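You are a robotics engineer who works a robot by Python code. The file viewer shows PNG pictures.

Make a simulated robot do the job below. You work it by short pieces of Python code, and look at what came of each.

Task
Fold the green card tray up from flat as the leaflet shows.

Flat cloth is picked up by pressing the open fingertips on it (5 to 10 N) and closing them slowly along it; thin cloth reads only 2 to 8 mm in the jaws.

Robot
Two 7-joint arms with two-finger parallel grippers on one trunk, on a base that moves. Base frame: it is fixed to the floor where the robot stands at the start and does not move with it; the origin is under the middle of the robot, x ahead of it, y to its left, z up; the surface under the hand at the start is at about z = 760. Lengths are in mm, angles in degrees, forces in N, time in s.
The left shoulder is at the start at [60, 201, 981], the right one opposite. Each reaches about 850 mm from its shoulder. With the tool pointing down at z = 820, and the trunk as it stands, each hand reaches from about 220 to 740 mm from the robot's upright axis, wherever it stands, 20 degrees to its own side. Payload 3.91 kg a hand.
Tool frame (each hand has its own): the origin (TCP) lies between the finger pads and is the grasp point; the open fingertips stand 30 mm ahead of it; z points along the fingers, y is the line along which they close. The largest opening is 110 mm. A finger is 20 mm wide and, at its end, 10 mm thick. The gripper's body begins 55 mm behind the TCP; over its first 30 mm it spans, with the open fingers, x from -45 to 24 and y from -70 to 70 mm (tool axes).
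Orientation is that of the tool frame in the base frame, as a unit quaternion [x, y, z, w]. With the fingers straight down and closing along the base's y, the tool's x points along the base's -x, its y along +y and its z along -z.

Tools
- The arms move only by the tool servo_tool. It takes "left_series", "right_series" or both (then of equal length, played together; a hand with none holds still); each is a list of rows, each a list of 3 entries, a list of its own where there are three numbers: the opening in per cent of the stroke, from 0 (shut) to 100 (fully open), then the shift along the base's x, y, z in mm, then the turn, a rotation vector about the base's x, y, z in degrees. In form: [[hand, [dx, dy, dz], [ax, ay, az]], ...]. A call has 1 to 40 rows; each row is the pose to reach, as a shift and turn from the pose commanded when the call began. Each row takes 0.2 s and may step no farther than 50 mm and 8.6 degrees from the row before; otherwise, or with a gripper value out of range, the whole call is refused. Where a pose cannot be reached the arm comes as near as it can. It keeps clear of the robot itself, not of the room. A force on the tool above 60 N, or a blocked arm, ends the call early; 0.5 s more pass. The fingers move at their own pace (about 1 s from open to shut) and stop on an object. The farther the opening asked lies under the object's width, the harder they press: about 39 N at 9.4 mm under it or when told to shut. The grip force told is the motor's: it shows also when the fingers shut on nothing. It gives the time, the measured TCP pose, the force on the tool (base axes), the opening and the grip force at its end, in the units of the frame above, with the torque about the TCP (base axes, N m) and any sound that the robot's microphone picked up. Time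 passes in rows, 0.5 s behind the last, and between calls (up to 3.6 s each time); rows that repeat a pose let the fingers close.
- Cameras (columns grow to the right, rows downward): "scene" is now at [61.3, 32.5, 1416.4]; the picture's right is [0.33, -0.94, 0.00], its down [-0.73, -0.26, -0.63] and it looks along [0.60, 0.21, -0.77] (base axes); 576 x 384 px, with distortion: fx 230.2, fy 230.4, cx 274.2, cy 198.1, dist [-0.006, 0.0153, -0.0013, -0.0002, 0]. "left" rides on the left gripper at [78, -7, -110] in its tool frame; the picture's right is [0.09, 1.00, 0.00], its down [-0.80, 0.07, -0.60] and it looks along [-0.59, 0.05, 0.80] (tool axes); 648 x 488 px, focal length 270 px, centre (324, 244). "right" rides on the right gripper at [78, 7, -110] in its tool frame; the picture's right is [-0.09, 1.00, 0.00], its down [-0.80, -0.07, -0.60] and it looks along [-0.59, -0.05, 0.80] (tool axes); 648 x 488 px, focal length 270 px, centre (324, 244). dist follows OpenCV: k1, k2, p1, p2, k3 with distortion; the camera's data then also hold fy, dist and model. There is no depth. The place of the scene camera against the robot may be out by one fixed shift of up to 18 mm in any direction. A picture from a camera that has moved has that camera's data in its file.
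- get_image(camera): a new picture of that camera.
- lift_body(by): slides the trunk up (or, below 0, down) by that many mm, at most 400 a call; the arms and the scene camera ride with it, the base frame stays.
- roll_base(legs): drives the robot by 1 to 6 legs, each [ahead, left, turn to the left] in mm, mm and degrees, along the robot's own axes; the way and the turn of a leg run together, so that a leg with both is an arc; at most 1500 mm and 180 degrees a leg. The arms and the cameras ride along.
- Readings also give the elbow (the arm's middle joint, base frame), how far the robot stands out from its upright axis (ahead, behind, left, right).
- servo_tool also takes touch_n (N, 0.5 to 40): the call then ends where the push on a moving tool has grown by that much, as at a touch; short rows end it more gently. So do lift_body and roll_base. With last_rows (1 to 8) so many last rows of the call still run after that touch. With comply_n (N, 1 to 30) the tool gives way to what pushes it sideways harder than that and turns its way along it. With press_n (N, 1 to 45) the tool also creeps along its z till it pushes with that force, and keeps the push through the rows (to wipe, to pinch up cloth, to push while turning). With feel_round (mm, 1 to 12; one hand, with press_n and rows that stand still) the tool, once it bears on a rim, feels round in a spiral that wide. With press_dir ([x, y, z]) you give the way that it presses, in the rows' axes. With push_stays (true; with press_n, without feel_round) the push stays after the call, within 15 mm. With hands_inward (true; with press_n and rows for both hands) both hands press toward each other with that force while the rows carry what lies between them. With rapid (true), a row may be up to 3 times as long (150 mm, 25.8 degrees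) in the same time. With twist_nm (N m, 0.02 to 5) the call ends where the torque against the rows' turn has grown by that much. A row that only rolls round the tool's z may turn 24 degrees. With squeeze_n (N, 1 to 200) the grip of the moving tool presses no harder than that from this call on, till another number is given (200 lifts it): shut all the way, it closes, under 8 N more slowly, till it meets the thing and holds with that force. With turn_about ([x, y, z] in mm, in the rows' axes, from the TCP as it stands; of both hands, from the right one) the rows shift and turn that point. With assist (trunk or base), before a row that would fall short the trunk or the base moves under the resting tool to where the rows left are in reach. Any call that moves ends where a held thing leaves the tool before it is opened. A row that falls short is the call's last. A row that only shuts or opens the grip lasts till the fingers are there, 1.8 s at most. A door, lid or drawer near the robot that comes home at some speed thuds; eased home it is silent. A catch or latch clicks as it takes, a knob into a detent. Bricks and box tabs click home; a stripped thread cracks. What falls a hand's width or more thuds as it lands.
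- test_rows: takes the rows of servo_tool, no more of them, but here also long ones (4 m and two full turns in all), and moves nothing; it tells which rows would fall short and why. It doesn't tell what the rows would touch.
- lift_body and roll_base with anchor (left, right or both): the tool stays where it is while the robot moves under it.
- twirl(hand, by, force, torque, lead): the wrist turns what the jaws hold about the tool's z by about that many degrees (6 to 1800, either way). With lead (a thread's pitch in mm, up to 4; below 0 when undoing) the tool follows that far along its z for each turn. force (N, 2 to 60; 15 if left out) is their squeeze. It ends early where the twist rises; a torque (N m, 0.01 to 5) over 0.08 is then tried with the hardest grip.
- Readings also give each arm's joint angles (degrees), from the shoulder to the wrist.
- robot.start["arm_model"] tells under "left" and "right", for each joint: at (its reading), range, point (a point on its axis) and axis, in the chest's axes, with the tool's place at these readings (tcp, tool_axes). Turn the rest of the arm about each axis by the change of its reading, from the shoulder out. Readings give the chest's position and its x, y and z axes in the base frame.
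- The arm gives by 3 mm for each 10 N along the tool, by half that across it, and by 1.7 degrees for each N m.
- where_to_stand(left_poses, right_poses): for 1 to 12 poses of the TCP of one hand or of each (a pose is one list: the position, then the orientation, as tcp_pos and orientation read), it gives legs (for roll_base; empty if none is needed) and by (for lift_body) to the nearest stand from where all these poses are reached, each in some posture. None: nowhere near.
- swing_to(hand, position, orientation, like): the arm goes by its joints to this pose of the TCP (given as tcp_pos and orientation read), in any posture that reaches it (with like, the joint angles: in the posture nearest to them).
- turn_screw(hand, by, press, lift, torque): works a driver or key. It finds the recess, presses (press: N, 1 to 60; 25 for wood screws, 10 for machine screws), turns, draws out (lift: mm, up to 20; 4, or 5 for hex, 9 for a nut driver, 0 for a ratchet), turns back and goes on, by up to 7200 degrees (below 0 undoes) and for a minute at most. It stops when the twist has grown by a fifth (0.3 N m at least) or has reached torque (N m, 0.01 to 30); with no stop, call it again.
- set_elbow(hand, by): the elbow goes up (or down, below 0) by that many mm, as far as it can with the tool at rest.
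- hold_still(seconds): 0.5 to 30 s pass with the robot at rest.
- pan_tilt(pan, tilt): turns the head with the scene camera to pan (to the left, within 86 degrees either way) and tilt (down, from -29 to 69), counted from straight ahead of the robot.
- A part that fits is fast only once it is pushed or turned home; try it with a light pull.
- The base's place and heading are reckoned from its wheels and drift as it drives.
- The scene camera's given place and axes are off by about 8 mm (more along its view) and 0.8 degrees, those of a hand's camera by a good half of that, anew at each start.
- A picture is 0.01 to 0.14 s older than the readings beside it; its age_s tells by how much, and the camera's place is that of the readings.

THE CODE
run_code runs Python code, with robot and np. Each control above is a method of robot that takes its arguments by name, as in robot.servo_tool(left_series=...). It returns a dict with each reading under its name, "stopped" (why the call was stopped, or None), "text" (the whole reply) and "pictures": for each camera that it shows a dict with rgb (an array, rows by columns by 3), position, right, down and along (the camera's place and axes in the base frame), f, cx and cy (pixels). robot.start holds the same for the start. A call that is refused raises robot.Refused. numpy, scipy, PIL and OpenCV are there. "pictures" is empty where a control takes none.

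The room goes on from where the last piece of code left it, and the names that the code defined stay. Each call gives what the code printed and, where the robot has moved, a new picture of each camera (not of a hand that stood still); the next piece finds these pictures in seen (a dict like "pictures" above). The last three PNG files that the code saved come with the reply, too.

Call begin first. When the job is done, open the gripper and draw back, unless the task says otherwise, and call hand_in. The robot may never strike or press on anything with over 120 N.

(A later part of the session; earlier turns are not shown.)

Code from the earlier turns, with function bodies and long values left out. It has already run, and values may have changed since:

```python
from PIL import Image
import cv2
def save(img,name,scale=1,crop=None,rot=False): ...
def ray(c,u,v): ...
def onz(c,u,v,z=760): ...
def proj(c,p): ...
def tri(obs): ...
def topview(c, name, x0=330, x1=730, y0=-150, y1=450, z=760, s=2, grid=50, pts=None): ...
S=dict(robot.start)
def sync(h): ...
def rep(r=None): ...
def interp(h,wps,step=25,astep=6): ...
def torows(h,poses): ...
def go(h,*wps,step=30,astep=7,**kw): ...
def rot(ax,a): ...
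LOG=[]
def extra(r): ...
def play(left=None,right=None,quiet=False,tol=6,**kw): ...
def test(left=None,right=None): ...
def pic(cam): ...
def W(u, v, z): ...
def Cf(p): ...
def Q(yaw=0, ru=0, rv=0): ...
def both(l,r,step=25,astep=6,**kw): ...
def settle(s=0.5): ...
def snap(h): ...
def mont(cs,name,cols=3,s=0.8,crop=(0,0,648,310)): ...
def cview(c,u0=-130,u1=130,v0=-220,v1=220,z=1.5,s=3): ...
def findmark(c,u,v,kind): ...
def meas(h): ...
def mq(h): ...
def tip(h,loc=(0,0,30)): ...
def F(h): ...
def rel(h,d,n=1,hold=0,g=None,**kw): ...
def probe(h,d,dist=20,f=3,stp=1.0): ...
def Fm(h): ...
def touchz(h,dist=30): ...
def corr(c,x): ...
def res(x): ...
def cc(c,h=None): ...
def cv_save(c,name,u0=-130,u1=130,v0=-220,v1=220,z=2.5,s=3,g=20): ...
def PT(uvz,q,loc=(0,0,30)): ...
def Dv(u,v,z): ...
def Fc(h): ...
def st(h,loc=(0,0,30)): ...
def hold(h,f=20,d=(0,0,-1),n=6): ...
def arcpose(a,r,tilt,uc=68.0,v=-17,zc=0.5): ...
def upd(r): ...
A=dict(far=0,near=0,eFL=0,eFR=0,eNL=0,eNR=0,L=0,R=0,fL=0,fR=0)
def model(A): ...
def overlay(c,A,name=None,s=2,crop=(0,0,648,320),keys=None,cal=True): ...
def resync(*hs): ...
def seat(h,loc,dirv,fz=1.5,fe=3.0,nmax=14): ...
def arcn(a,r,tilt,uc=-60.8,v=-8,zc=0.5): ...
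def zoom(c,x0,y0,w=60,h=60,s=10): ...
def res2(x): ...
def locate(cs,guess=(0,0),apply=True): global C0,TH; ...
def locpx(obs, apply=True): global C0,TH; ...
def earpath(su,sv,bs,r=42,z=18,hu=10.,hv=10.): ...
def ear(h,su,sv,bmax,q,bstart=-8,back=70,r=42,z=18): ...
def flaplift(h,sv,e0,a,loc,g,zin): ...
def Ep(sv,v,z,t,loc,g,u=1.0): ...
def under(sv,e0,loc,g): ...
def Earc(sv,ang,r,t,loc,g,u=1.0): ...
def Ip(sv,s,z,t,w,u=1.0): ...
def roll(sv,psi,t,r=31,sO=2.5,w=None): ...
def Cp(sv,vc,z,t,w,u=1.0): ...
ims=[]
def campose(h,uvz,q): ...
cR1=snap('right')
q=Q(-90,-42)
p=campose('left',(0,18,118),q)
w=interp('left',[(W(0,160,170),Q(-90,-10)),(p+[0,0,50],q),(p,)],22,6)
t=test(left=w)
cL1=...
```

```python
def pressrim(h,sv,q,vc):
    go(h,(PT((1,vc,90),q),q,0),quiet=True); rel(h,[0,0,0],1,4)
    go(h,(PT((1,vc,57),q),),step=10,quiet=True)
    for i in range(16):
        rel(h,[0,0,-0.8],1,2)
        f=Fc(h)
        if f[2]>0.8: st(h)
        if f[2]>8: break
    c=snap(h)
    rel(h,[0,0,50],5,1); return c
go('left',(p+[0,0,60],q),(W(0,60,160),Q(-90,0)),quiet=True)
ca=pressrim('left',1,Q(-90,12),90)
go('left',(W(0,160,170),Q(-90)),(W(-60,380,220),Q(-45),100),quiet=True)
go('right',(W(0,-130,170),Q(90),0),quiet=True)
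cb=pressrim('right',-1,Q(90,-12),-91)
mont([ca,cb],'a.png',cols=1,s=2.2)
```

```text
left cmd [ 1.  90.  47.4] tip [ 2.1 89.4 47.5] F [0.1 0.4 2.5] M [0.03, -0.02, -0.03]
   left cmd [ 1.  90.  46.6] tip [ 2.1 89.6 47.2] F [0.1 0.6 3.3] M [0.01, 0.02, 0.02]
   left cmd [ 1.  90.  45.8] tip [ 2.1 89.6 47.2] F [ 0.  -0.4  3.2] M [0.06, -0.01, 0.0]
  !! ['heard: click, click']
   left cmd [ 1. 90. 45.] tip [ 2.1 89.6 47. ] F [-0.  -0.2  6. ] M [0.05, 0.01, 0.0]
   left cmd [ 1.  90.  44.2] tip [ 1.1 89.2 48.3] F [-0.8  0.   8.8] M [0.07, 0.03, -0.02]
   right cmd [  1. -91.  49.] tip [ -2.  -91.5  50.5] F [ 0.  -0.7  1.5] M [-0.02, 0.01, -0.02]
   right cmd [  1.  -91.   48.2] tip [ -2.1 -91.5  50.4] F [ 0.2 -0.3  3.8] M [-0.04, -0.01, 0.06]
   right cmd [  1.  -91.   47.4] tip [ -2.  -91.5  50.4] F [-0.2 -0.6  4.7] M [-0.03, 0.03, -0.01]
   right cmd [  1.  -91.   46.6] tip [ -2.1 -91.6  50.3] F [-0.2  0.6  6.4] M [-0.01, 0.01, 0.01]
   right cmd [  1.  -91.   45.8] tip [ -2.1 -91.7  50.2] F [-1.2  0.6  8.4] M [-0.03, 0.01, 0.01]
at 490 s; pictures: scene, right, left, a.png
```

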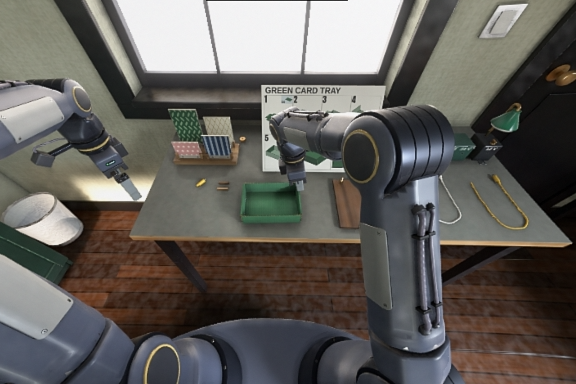

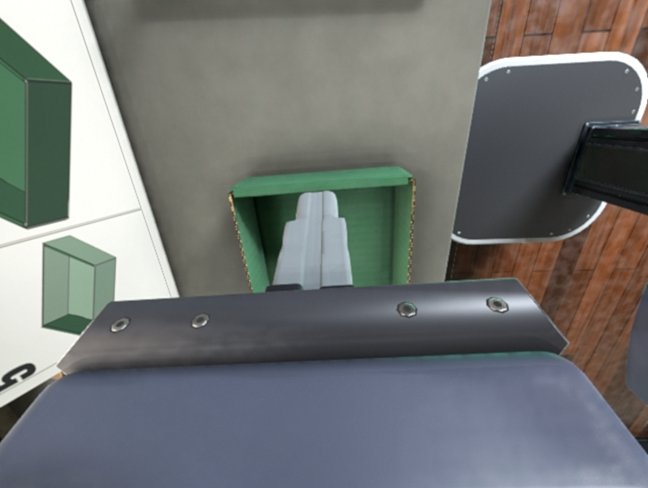

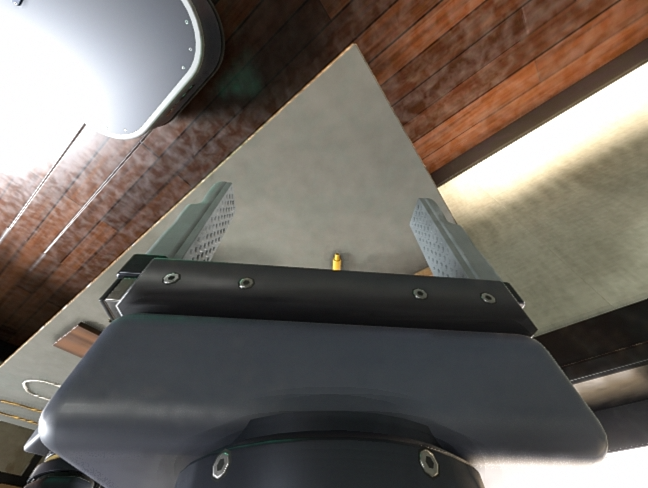

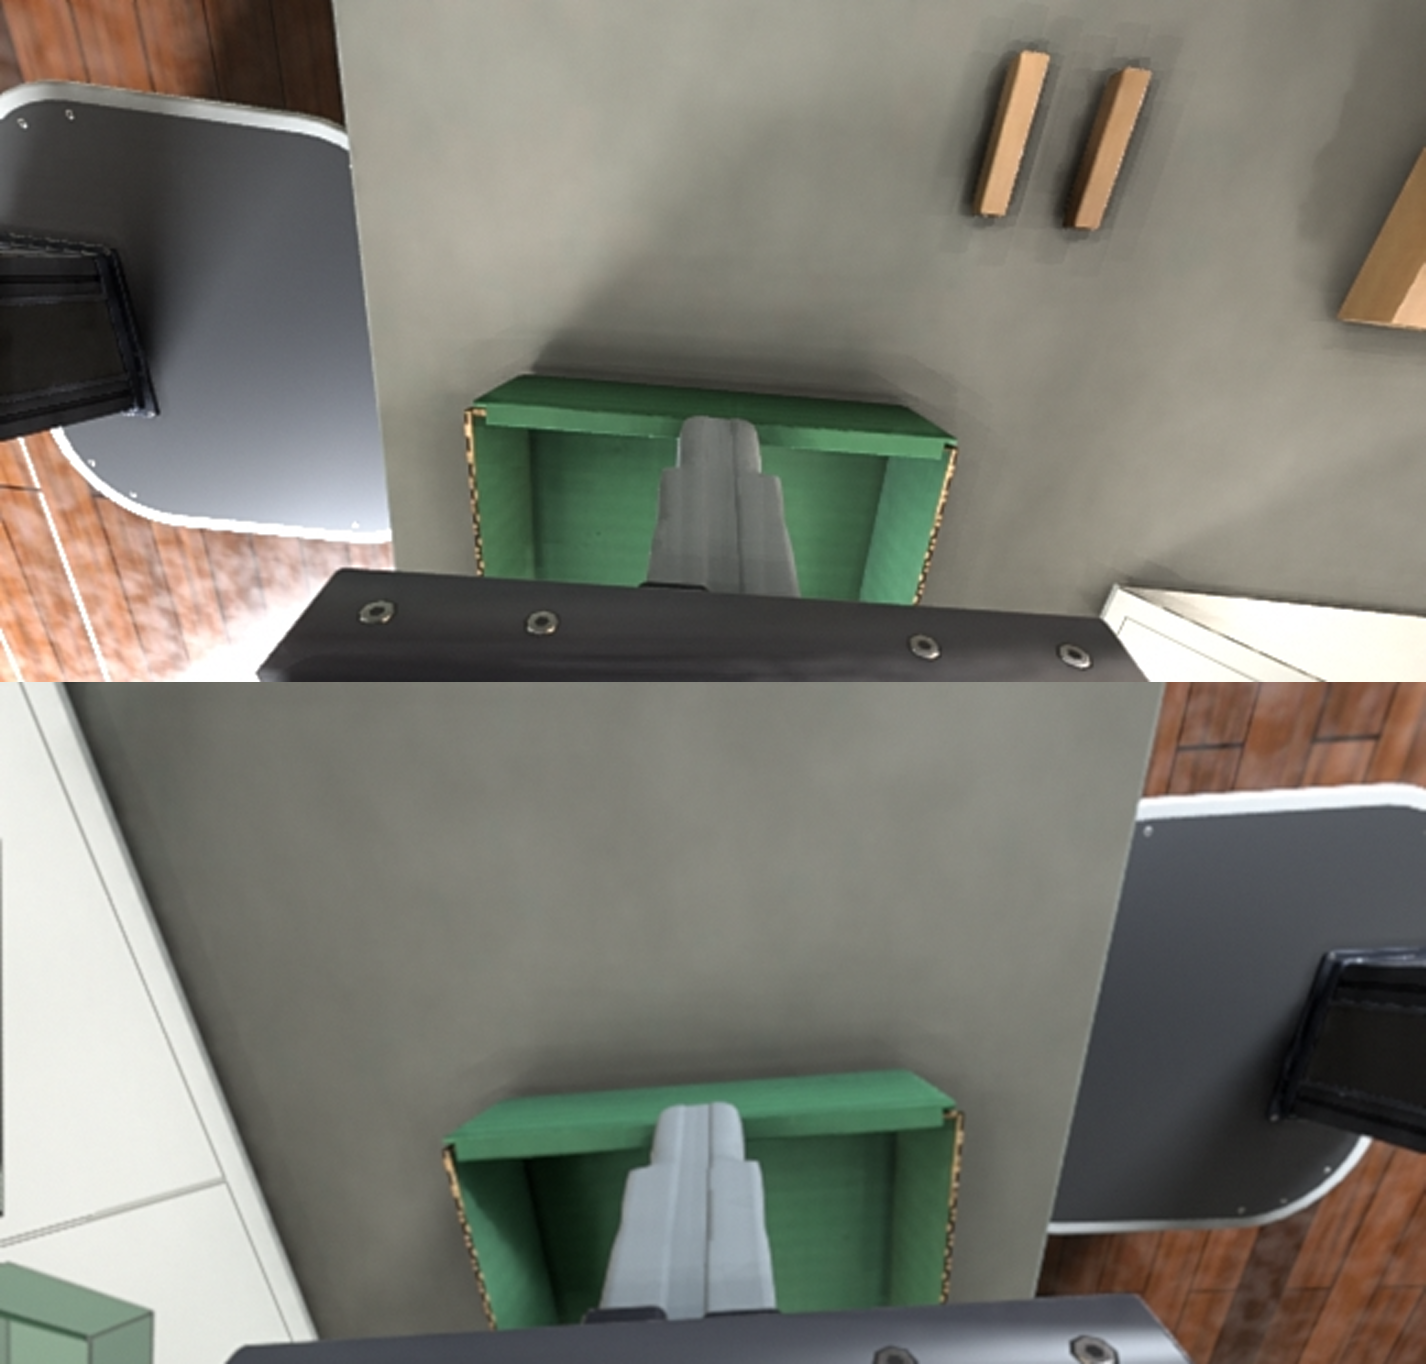

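```python
def pressrim(h,sv,q,vc,fmax=14,u=1):
    go(h,(PT((u,vc,85),q),q,0),quiet=True)
    go(h,(PT((u,vc,54),q),),step=10,quiet=True); n=0
    for i in range(22):
        r=rel(h,[0,0,-0.8],1,2); n+=r['text'].count('click')
        f=Fc(h)
        if f[2]>0.8: st(h)
        if f[2]>fmax or n>=2: break
    c=snap(h)
    r=rel(h,[0,0,45],5,1); return c,n
cb,n=pressrim('right',-1,Q(90,-18),-86,u=3); print(n)
save(cb,'a.png',4,(180,130,460,300))
```

```text
right cmd [  3.  -86.   47.6] tip [  2.3 -86.   49.4] F [0.3 0.3 0.9] M [-0.01, -0.02, -0.04]
   right cmd [  3.  -86.   46.8] tip [  1.9 -86.5  47.8] F [-0.3 -0.2  1.8] M [-0.02, 0.03, 0.03]
   right cmd [  3. -86.  46.] tip [  1.8 -86.4  47.8] F [-0.2 -1.1  4.2] M [-0.09, 0.01, 0.0]
   right cmd [  3.  -86.   45.2] tip [  2.  -86.2  47.6] F [-1.3 -1.4  8.3] M [-0.16, 0.0, -0.02]
   right cmd [  3.  -86.   44.4] tip [  2.  -86.2  47.6] F [-0.8 -1.6  8.4] M [-0.17, 0.03, 0.01]
   right cmd [  3.  -86.   43.6] tip [  2.  -86.4  47.5] F [-1.8 -1.1 10.4] M [-0.18, 0.03, -0.05]
   right cmd [  3.  -86.   42.8] tip [  2.  -86.4  47.5] F [-1.5 -0.7 11. ] M [-0.19, 0.04, 0.0]
   right cmd [  3. -86.  42.] tip [  2.1 -86.3  47.4] F [-2.1 -1.5 13.3] M [-0.23, 0.06, -0.03]
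   right cmd [  3.  -86.   41.2] tip [  1.9 -86.6  48.7] F [-2.2 -1.1 15.1] M [-0.31, 0.07, -0.02]
0
at 504 s; pictures: scene, right, a.png
```

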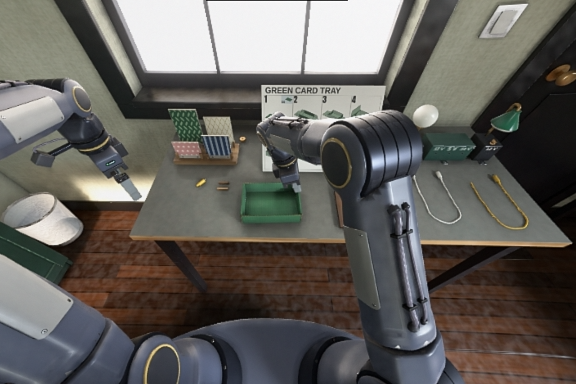

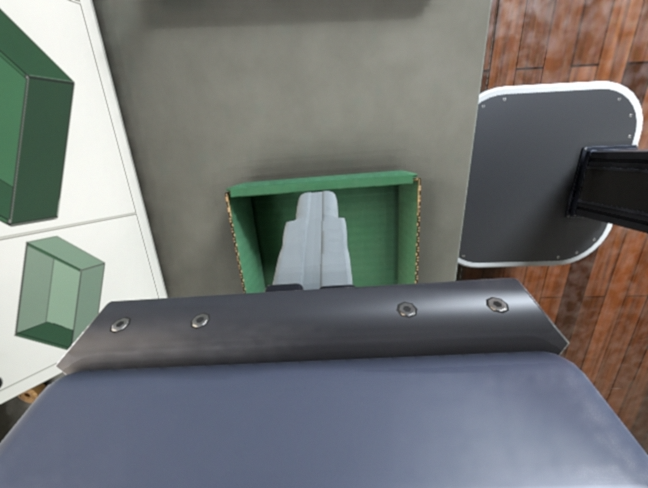

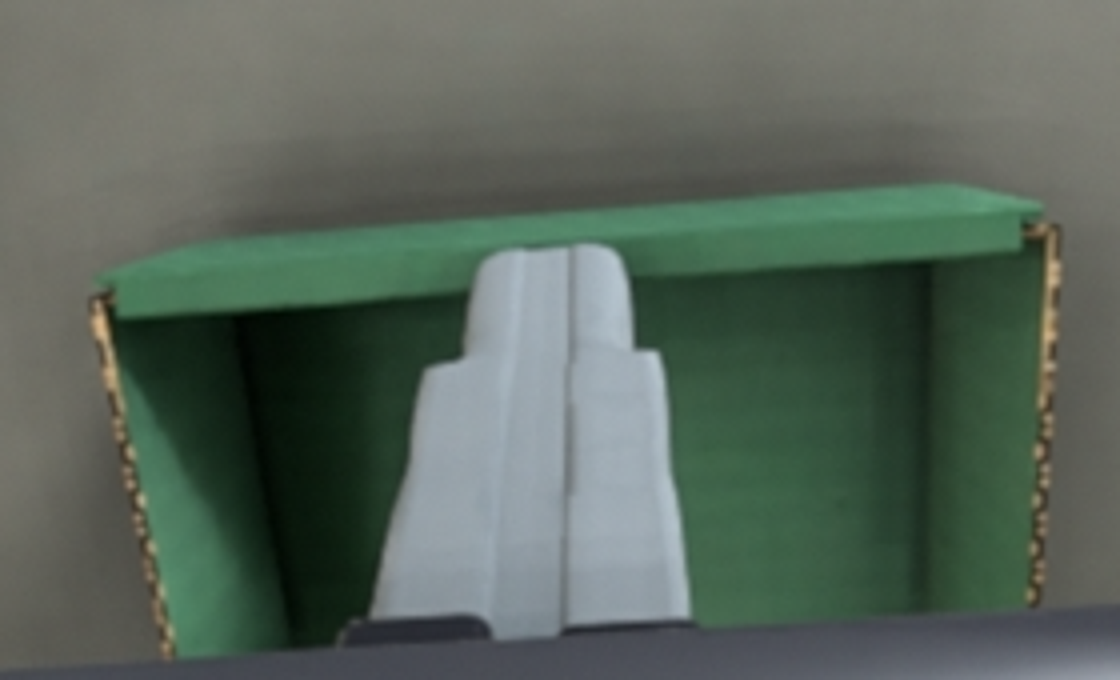

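```python
print([(i,t.split('\n')[0],[l for l in t.split('\n') if 'heard' in l]) for i,t in enumerate(LOG) if 'heard' in t])
def snap(h):
    r=robot.get_image(camera=h); c=r['pictures'][h]; c['hand']=h
    if r['text'].strip()!='taken': print('  img:',r['text'])
    return c
def look_left_end():
    q=Q(90,42); p=campose('right',(0,-18,118),q)
    go('right',(W(0,-40,150),Q(90,0),100),(p+[0,0,50],q),(p,),step=22,astep=6,quiet=True); settle(); c=snap('right')
    go('right',(p+[0,0,60],q),(W(0,-120,170),Q(90,10)),(W(-60,-380,220),Q(45)),quiet=True); return c
def look_right_end():
    q=Q(-90,-42); p=campose('left',(0,18,118),q)
    go('left',(W(0,160,170),Q(-90,-10),100),(p+[0,0,50],q),(p,),step=22,astep=6,quiet=True); settle(); c=snap('left')
    go('left',(p+[0,0,60],q),(W(0,160,170),Q(-90,-10)),(W(-60,380,220),Q(-45)),quiet=True); return c
cR2=look_left_end(); cL2=look_right_end()
def strip(c,gain=1.0):
    a=np.ascontiguousarray(c['rgb'][15:80,180:470][::-1,::-1]).astype(float)
    a=255*(a/255)**0.65*gain
    return cv2.resize(np.clip(a,0,255).astype(np.uint8),None,fx=5.3,fy=5.3,interpolation=cv2.INTER_CUBIC)
Image.fromarray(np.vstack([strip(cR1),strip(cR2),strip(cL1,1.3),strip(cL2,1.3)])).save('a.png')
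```

```text
[(346, 't: 466.4', ['heard: click, click'])]
at 524 s; pictures: scene, right, a.png
```

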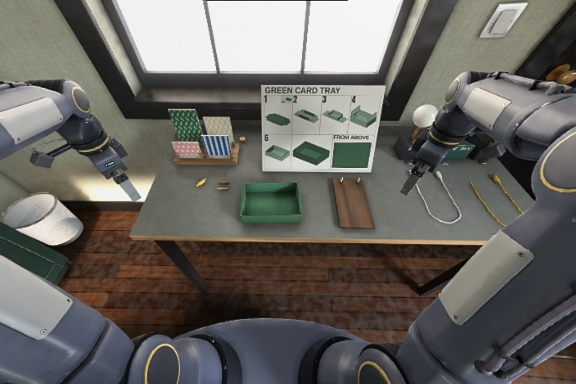

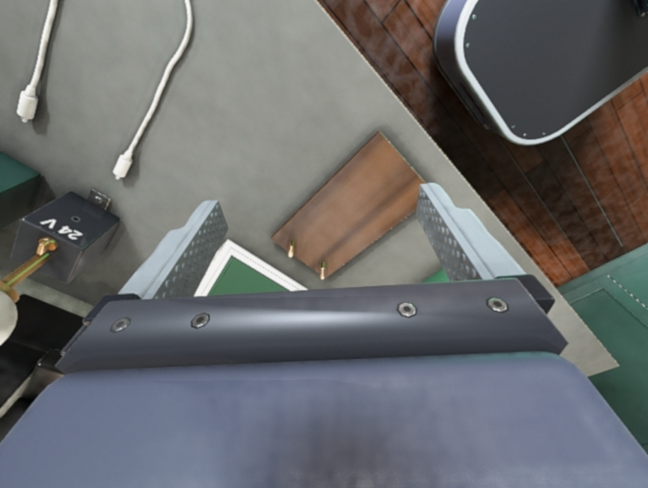

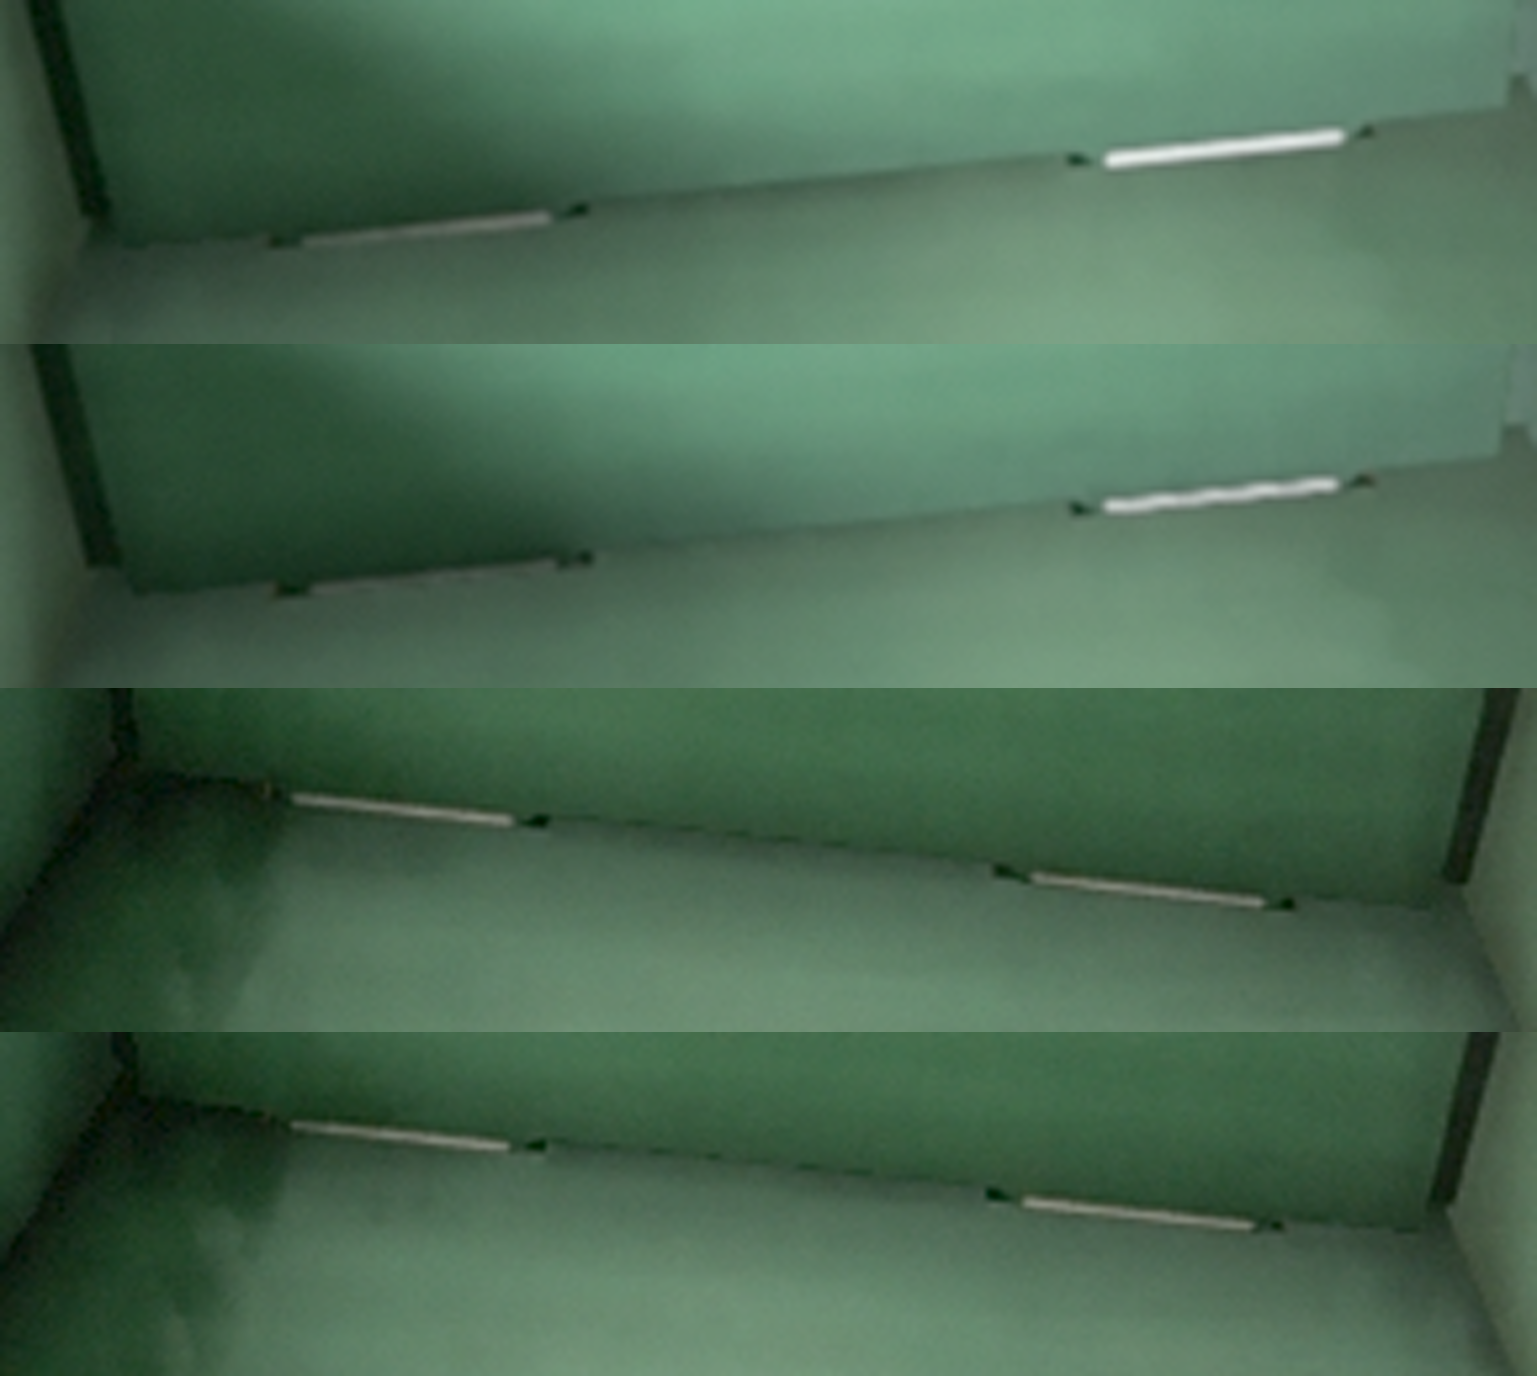

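```python
def cz(c,x,y,gain=1.0,r=16,s=12):
    a=np.ascontiguousarray(c['rgb'][y-r//1:y+r,x-r:x+r][::-1,::-1]).astype(float)
    a=255*(a/255)**0.7*gain
    return cv2.resize(np.clip(a,0,255).astype(np.uint8),None,fx=s,fy=s,interpolation=cv2.INTER_CUBIC)
top=np.hstack([cz(cR1,470,127),cz(cR2,470,127),cz(cR1,176,150),cz(cR2,176,150)])
bot=np.hstack([cz(cL1,178,124,1.2),cz(cL2,178,124,1.2),cz(cL1,452,148,1.2),cz(cL2,452,148,1.2)])
Image.fromarray(np.vstack([top,bot])).save('a.png')
for c in (cR1,cR2,cL1,cL2): print(Cf(cc(c)['position']))
```

```text
[ -2.9 -10.8 119.3]
[ -2.3 -10.1 120.5]
[  0.7  22.4 123.4]
[  1.   23.5 122.7]
at 524 s; pictures: a.png
```

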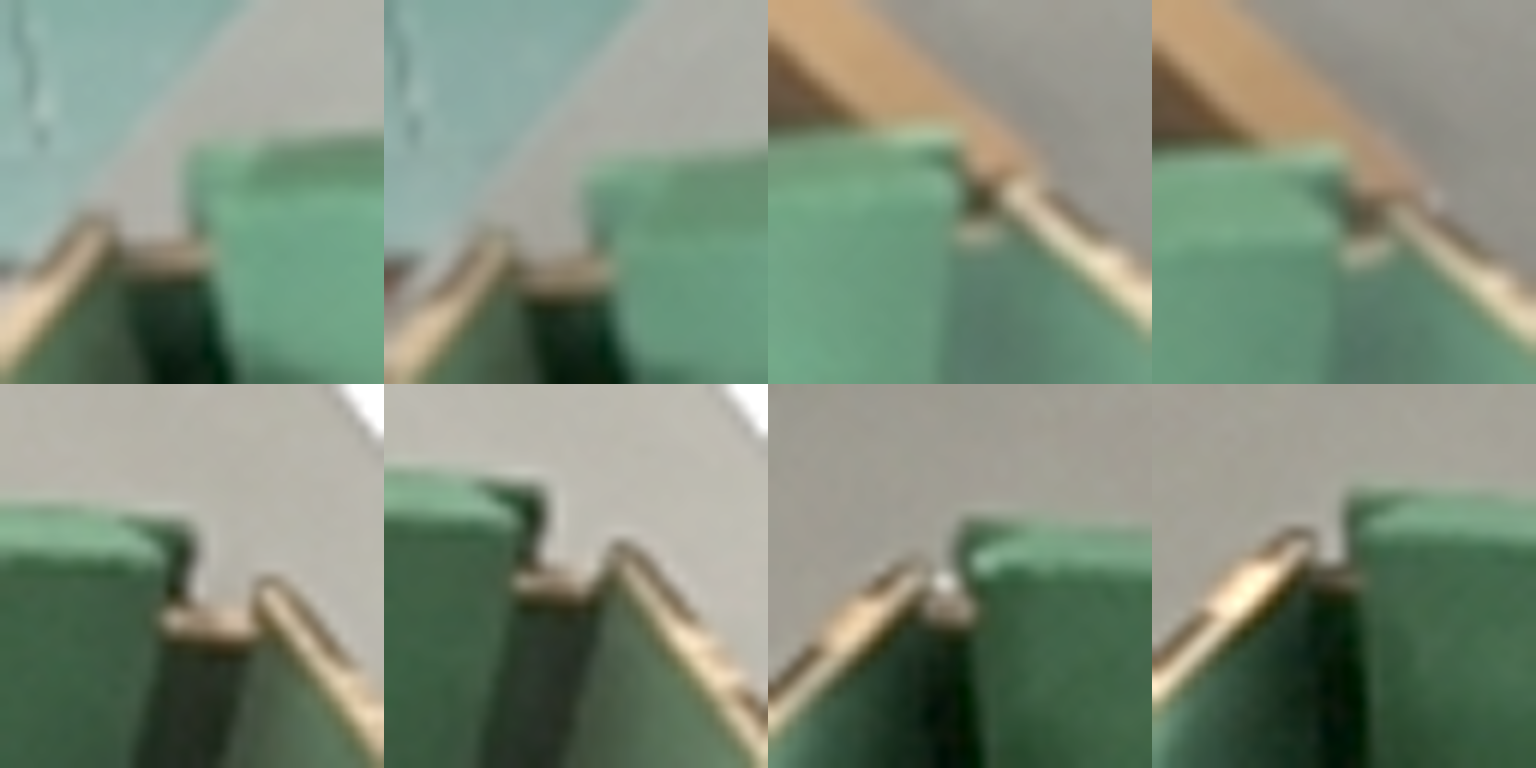

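```python
x=Cp(-1,93.5,75,0,26)
go('right',(W(0,-160,170),Q(0),24),x,step=25,quiet=True)
go('right',Cp(-1,93.5,58,0,26),step=10,quiet=True); settle(); st('right')
c=snap('right'); overlay(c,A,'a.png',s=3,crop=(180,0,600,300))
```

```text
right cmd [  1.  -93.5  58. ] tip [ -1.8 -94.3  58.9] F [-0.2  0.1 -0.4] M [0.02, 0.0, 0.04]
at 529 s; pictures: scene, right, a.png
```

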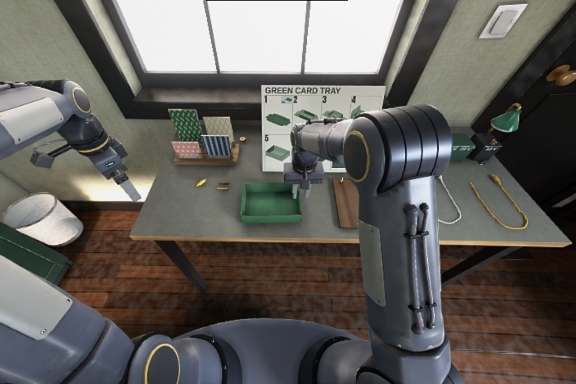

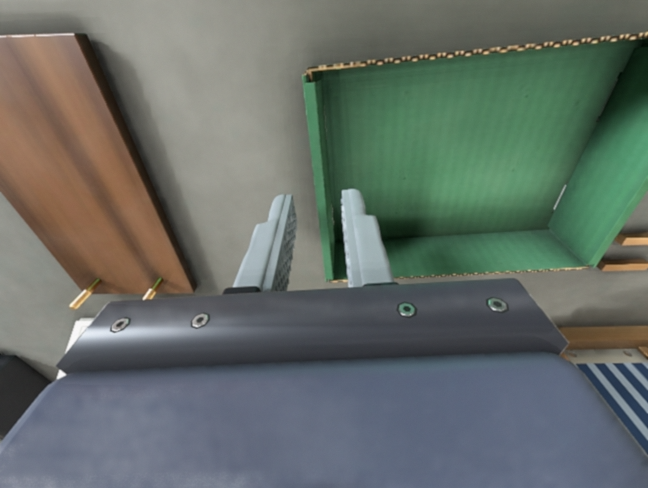

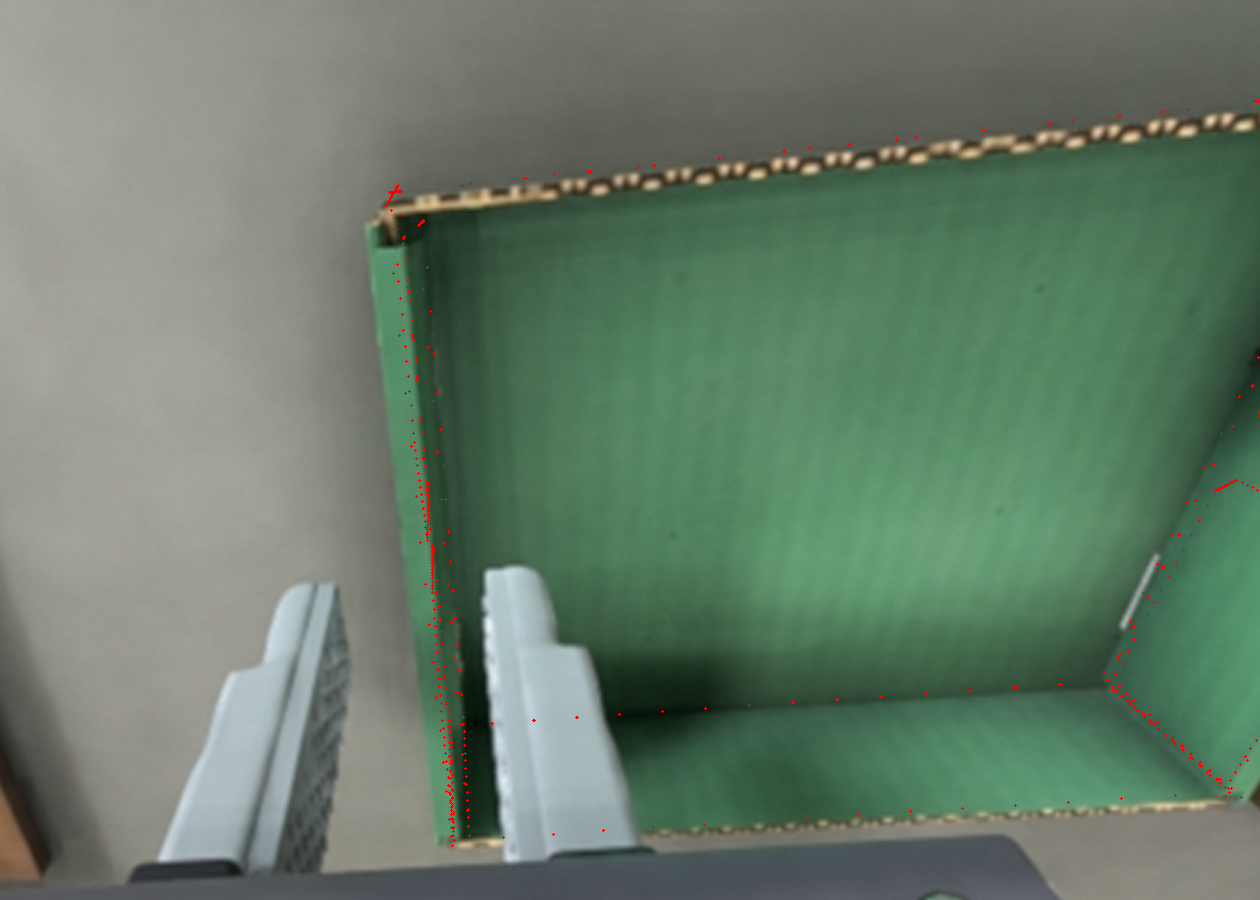

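```python
go('right',Cp(-1,93.2,22,0,26,u=3),step=8,quiet=True)
play(right=[Cp(-1,93.2,22,0,12,u=3)]*3,quiet=True)
play(right=[Cp(-1,93.2,22,0,0,u=3)]*6,quiet=True,squeeze_n=8); print(S['right_opening'],S['right_grip_force']); st('right')
c0=snap('right'); n=0
for i in range(14):
    r=rel('right',[0,0,-0.8],1,2); n+=r['text'].count('click')
    print(S['right_opening'],S['right_grip_force'],end=''); st('right')
    if n>=2 or Fc('right')[2]>19: break
c=snap('right')
Image.fromarray(np.hstack([cv2.resize(np.ascontiguousarray(k['rgb'][40:290,255:375]),None,fx=4,fy=4,interpolation=cv2.INTER_CUBIC) for k in (c0,c)])).save('a.png')
```

```text
6.1 9.9
   right cmd [  3.  -93.2  22. ] tip [  1.4 -93.4  22.7] F [ 0.1 -0.   0.1] M [0.0, 0.0, 0.02]
6.1 10.2   right cmd [  3.  -93.2  21.2] tip [  1.4 -92.9  22.6] F [ 0.2 -0.2  1.4] M [-0.03, 0.02, 0.0]
6.1 9.7   right cmd [  3.  -93.2  20.4] tip [  1.4 -92.9  22.6] F [ 0.4 -0.8  1.9] M [-0.03, -0.04, -0.01]
6.1 10.3   right cmd [  3.  -93.2  19.6] tip [  1.4 -92.8  22.6] F [-0.  -0.6  4.4] M [-0.05, -0.01, 0.0]
6.1 9.8   right cmd [  3.  -93.2  18.8] tip [  1.5 -92.8  22.6] F [-3.  -0.2  7. ] M [-0.03, -0.05, -0.03]
6.1 9.8   right cmd [  3.  -93.2  18. ] tip [  1.5 -92.8  22.6] F [-3.1 -0.2  7.3] M [-0.01, -0.01, -0.05]
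6.1 10.0   right cmd [  3.  -93.2  17.2] tip [  1.5 -92.8  22.4] F [-3.3 -0.3  9.1] M [0.0, -0.03, -0.04]
6.2 10.4   right cmd [  3.  -93.2  16.4] tip [  0.5 -94.7  20.9] F [-4.1 -0.2 10.8] M [-0.04, -0.01, -0.01]
6.2 10.4   right cmd [  3.  -93.2  15.6] tip [  0.6 -94.7  20.7] F [-1.3 -1.  10.9] M [-0.06, -0.03, -0.01]
  !! ['heard: click, click']
6.5 10.4   right cmd [  3.  -93.2  14.8] tip [ -0.2 -93.1  20.6] F [-1.8 -0.8 12.6] M [-0.02, 0.03, 0.02]
at 540 s; pictures: scene, right, a.png
```

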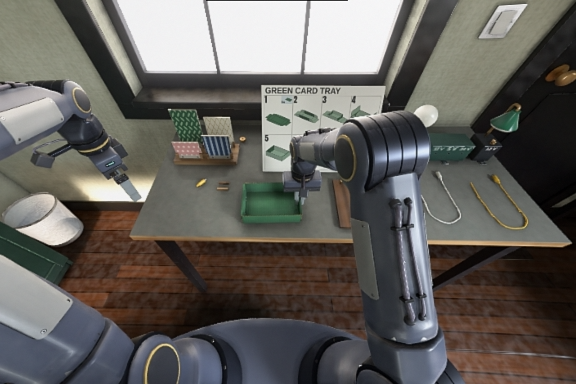

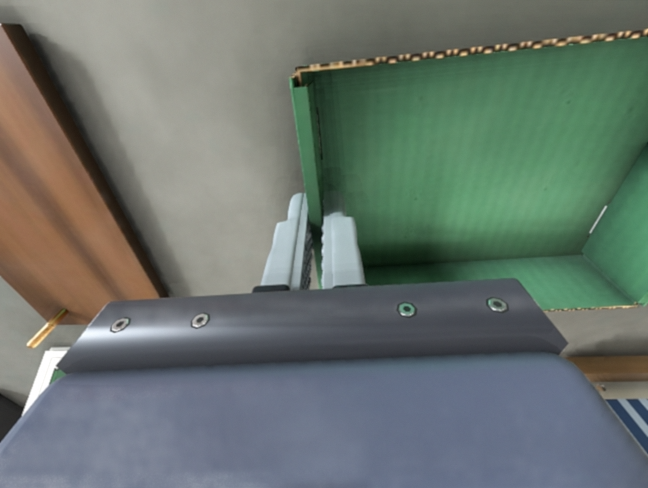

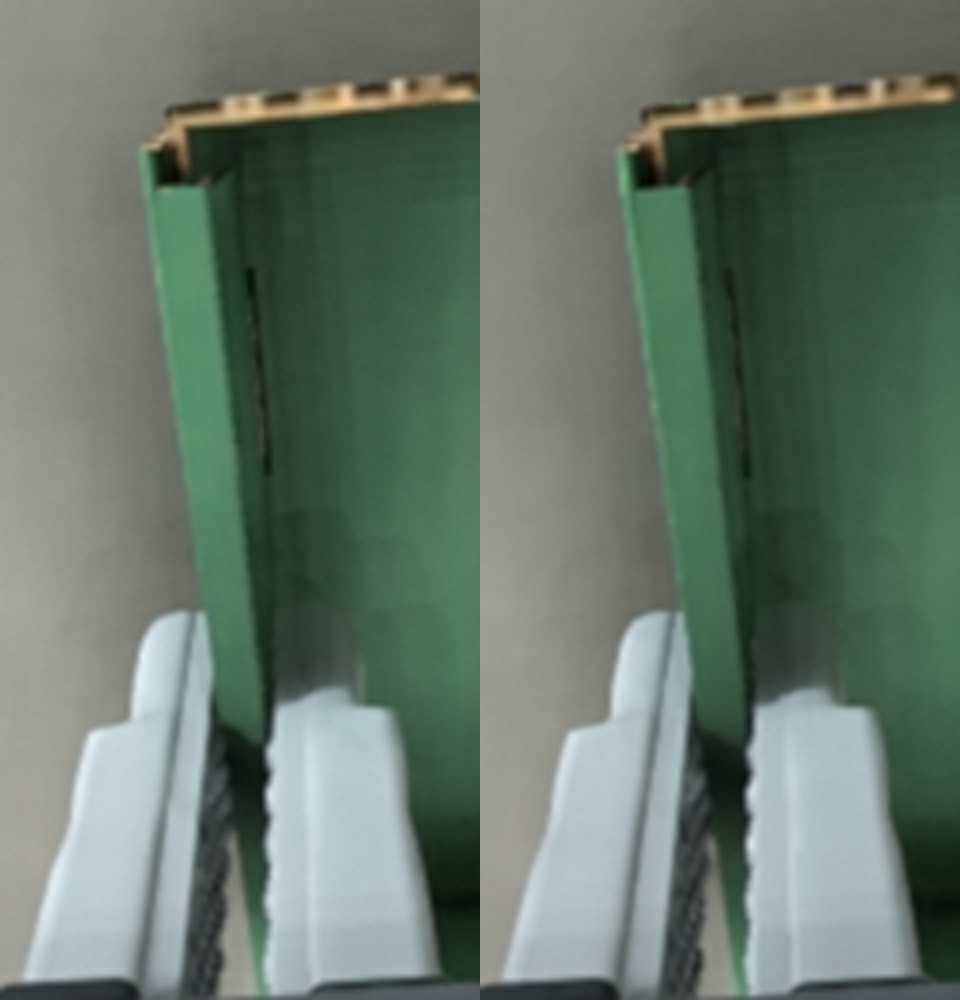

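```python
r=rel('right',[0,0,-0.8],1,2); st('right')
r=rel('right',[0,0,0],1,5,g=24); st('right')
rel('right',[0,0,90],8,1)
go('right',(W(0,-100,160),Q(45),100),quiet=True)
settle(15)
cR3=look_left_end(); cL3=look_right_end()
top=np.hstack([cz(cR1,470,127),cz(cR3,470,127),cz(cR1,176,150),cz(cR3,176,150)])
bot=np.hstack([cz(cL2,178,126,1.2),cz(cL3,178,126,1.2),cz(cL2,452,150,1.2),cz(cL3,452,150,1.2)])
Image.fromarray(np.vstack([top,bot])).save('a.png')
Image.fromarray(np.vstack([f_(c) for f_ in [lambda c: cv2.resize(np.ascontiguousarray(c['rgb'][0:190,120:530][::-1,::-1]),None,fx=3.2,fy=3.2,interpolation=cv2.INTER_CUBIC)] for c in (cR3,cL3)])).save('b.png')
```

```text
right cmd [  3.  -93.2  14. ] tip [ -0.2 -93.1  20.6] F [-2.1 -0.9 13.4] M [0.0, 0.03, -0.03]
   right cmd [  3.  -93.2  14. ] tip [  1.8 -93.9  20.5] F [0.2 0.4 0.7] M [0.02, 0.01, -0.01]
at 583 s; pictures: scene, right, a.png, b.png
```

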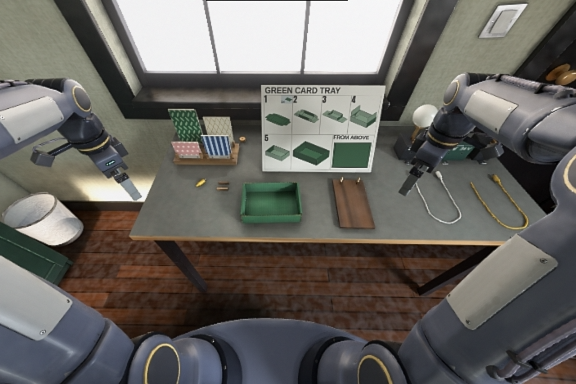

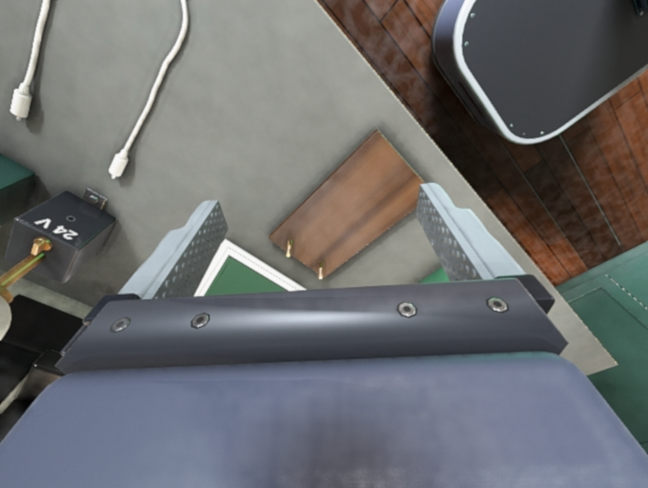

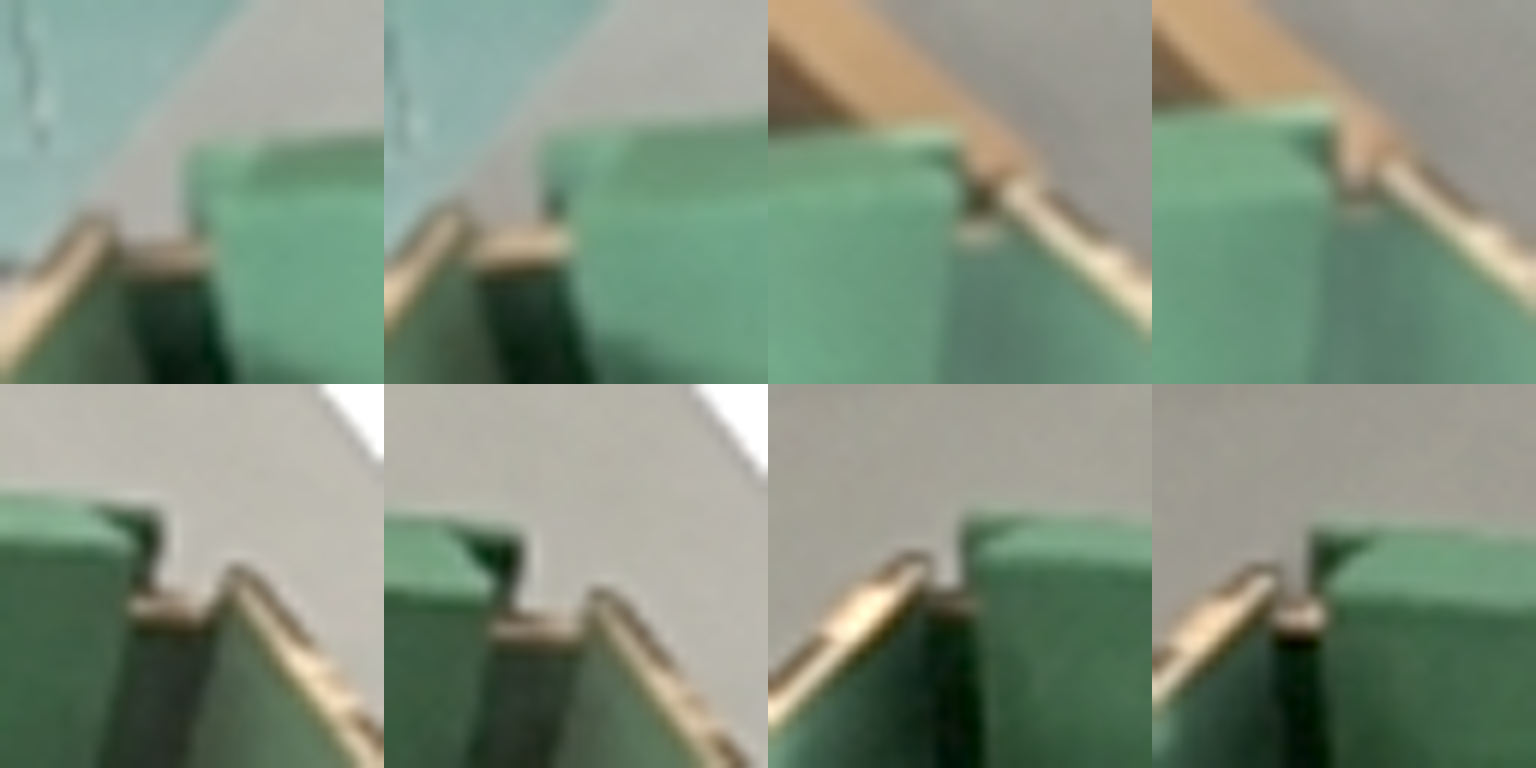

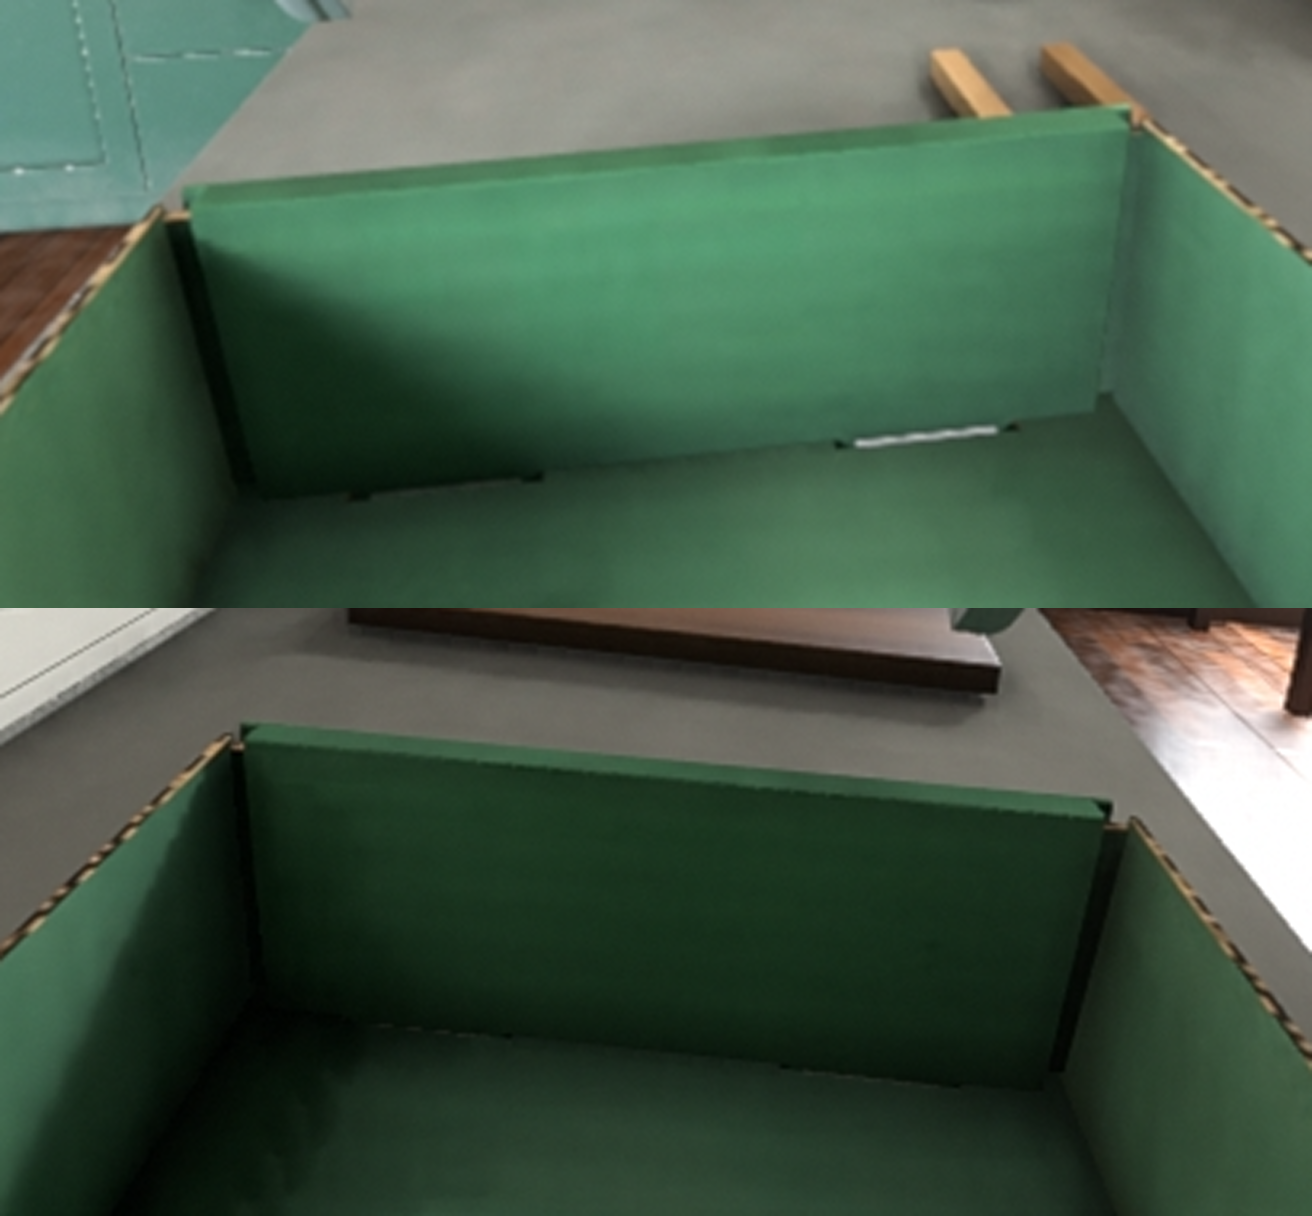

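```python
q=Q(0,0,10)
go('right',(W(10,0,170),q,100),quiet=True); settle(1.0)
c=snap('right'); A.update(far=90,near=90)
i1=overlay(c,A,s=3,crop=(140,0,520,260),keys=['far','near','L','R'])
i0=cv2.resize(np.ascontiguousarray(c['rgb'][0:260,140:520]),None,fx=3,fy=3,interpolation=cv2.INTER_CUBIC)
Image.fromarray(np.vstack([i0,i1])).save('a.png')
go('right',(W(-60,-340,230),Q(30),100),quiet=True); r=settle(3); rep(r)
print([(t.split('\n')[0],[l for l in t.split('\n') if 'heard' in l]) for t in LOG if 'heard' in t])
```

```text
t=594.0 stop=None
  left: [441.2, 555.4, 981.1] q=[0.301, 0.954, 0.002, 0.0] F=[0.0, -0.1, 0.1] M=[0.01, -0.01, -0.02] op=109.7 g=0.0
  right: [566.0, -149.5, 989.1] q=[-0.347, 0.938, -0.001, -0.001] F=[0.0, 0.5, -0.3] M=[0.01, 0.01, 0.03] op=109.9 g=0.0
[('t: 466.4', ['heard: click, click']), ('t: 540.0', ['heard: click, click'])]
at 594 s; pictures: scene, right, a.png
```

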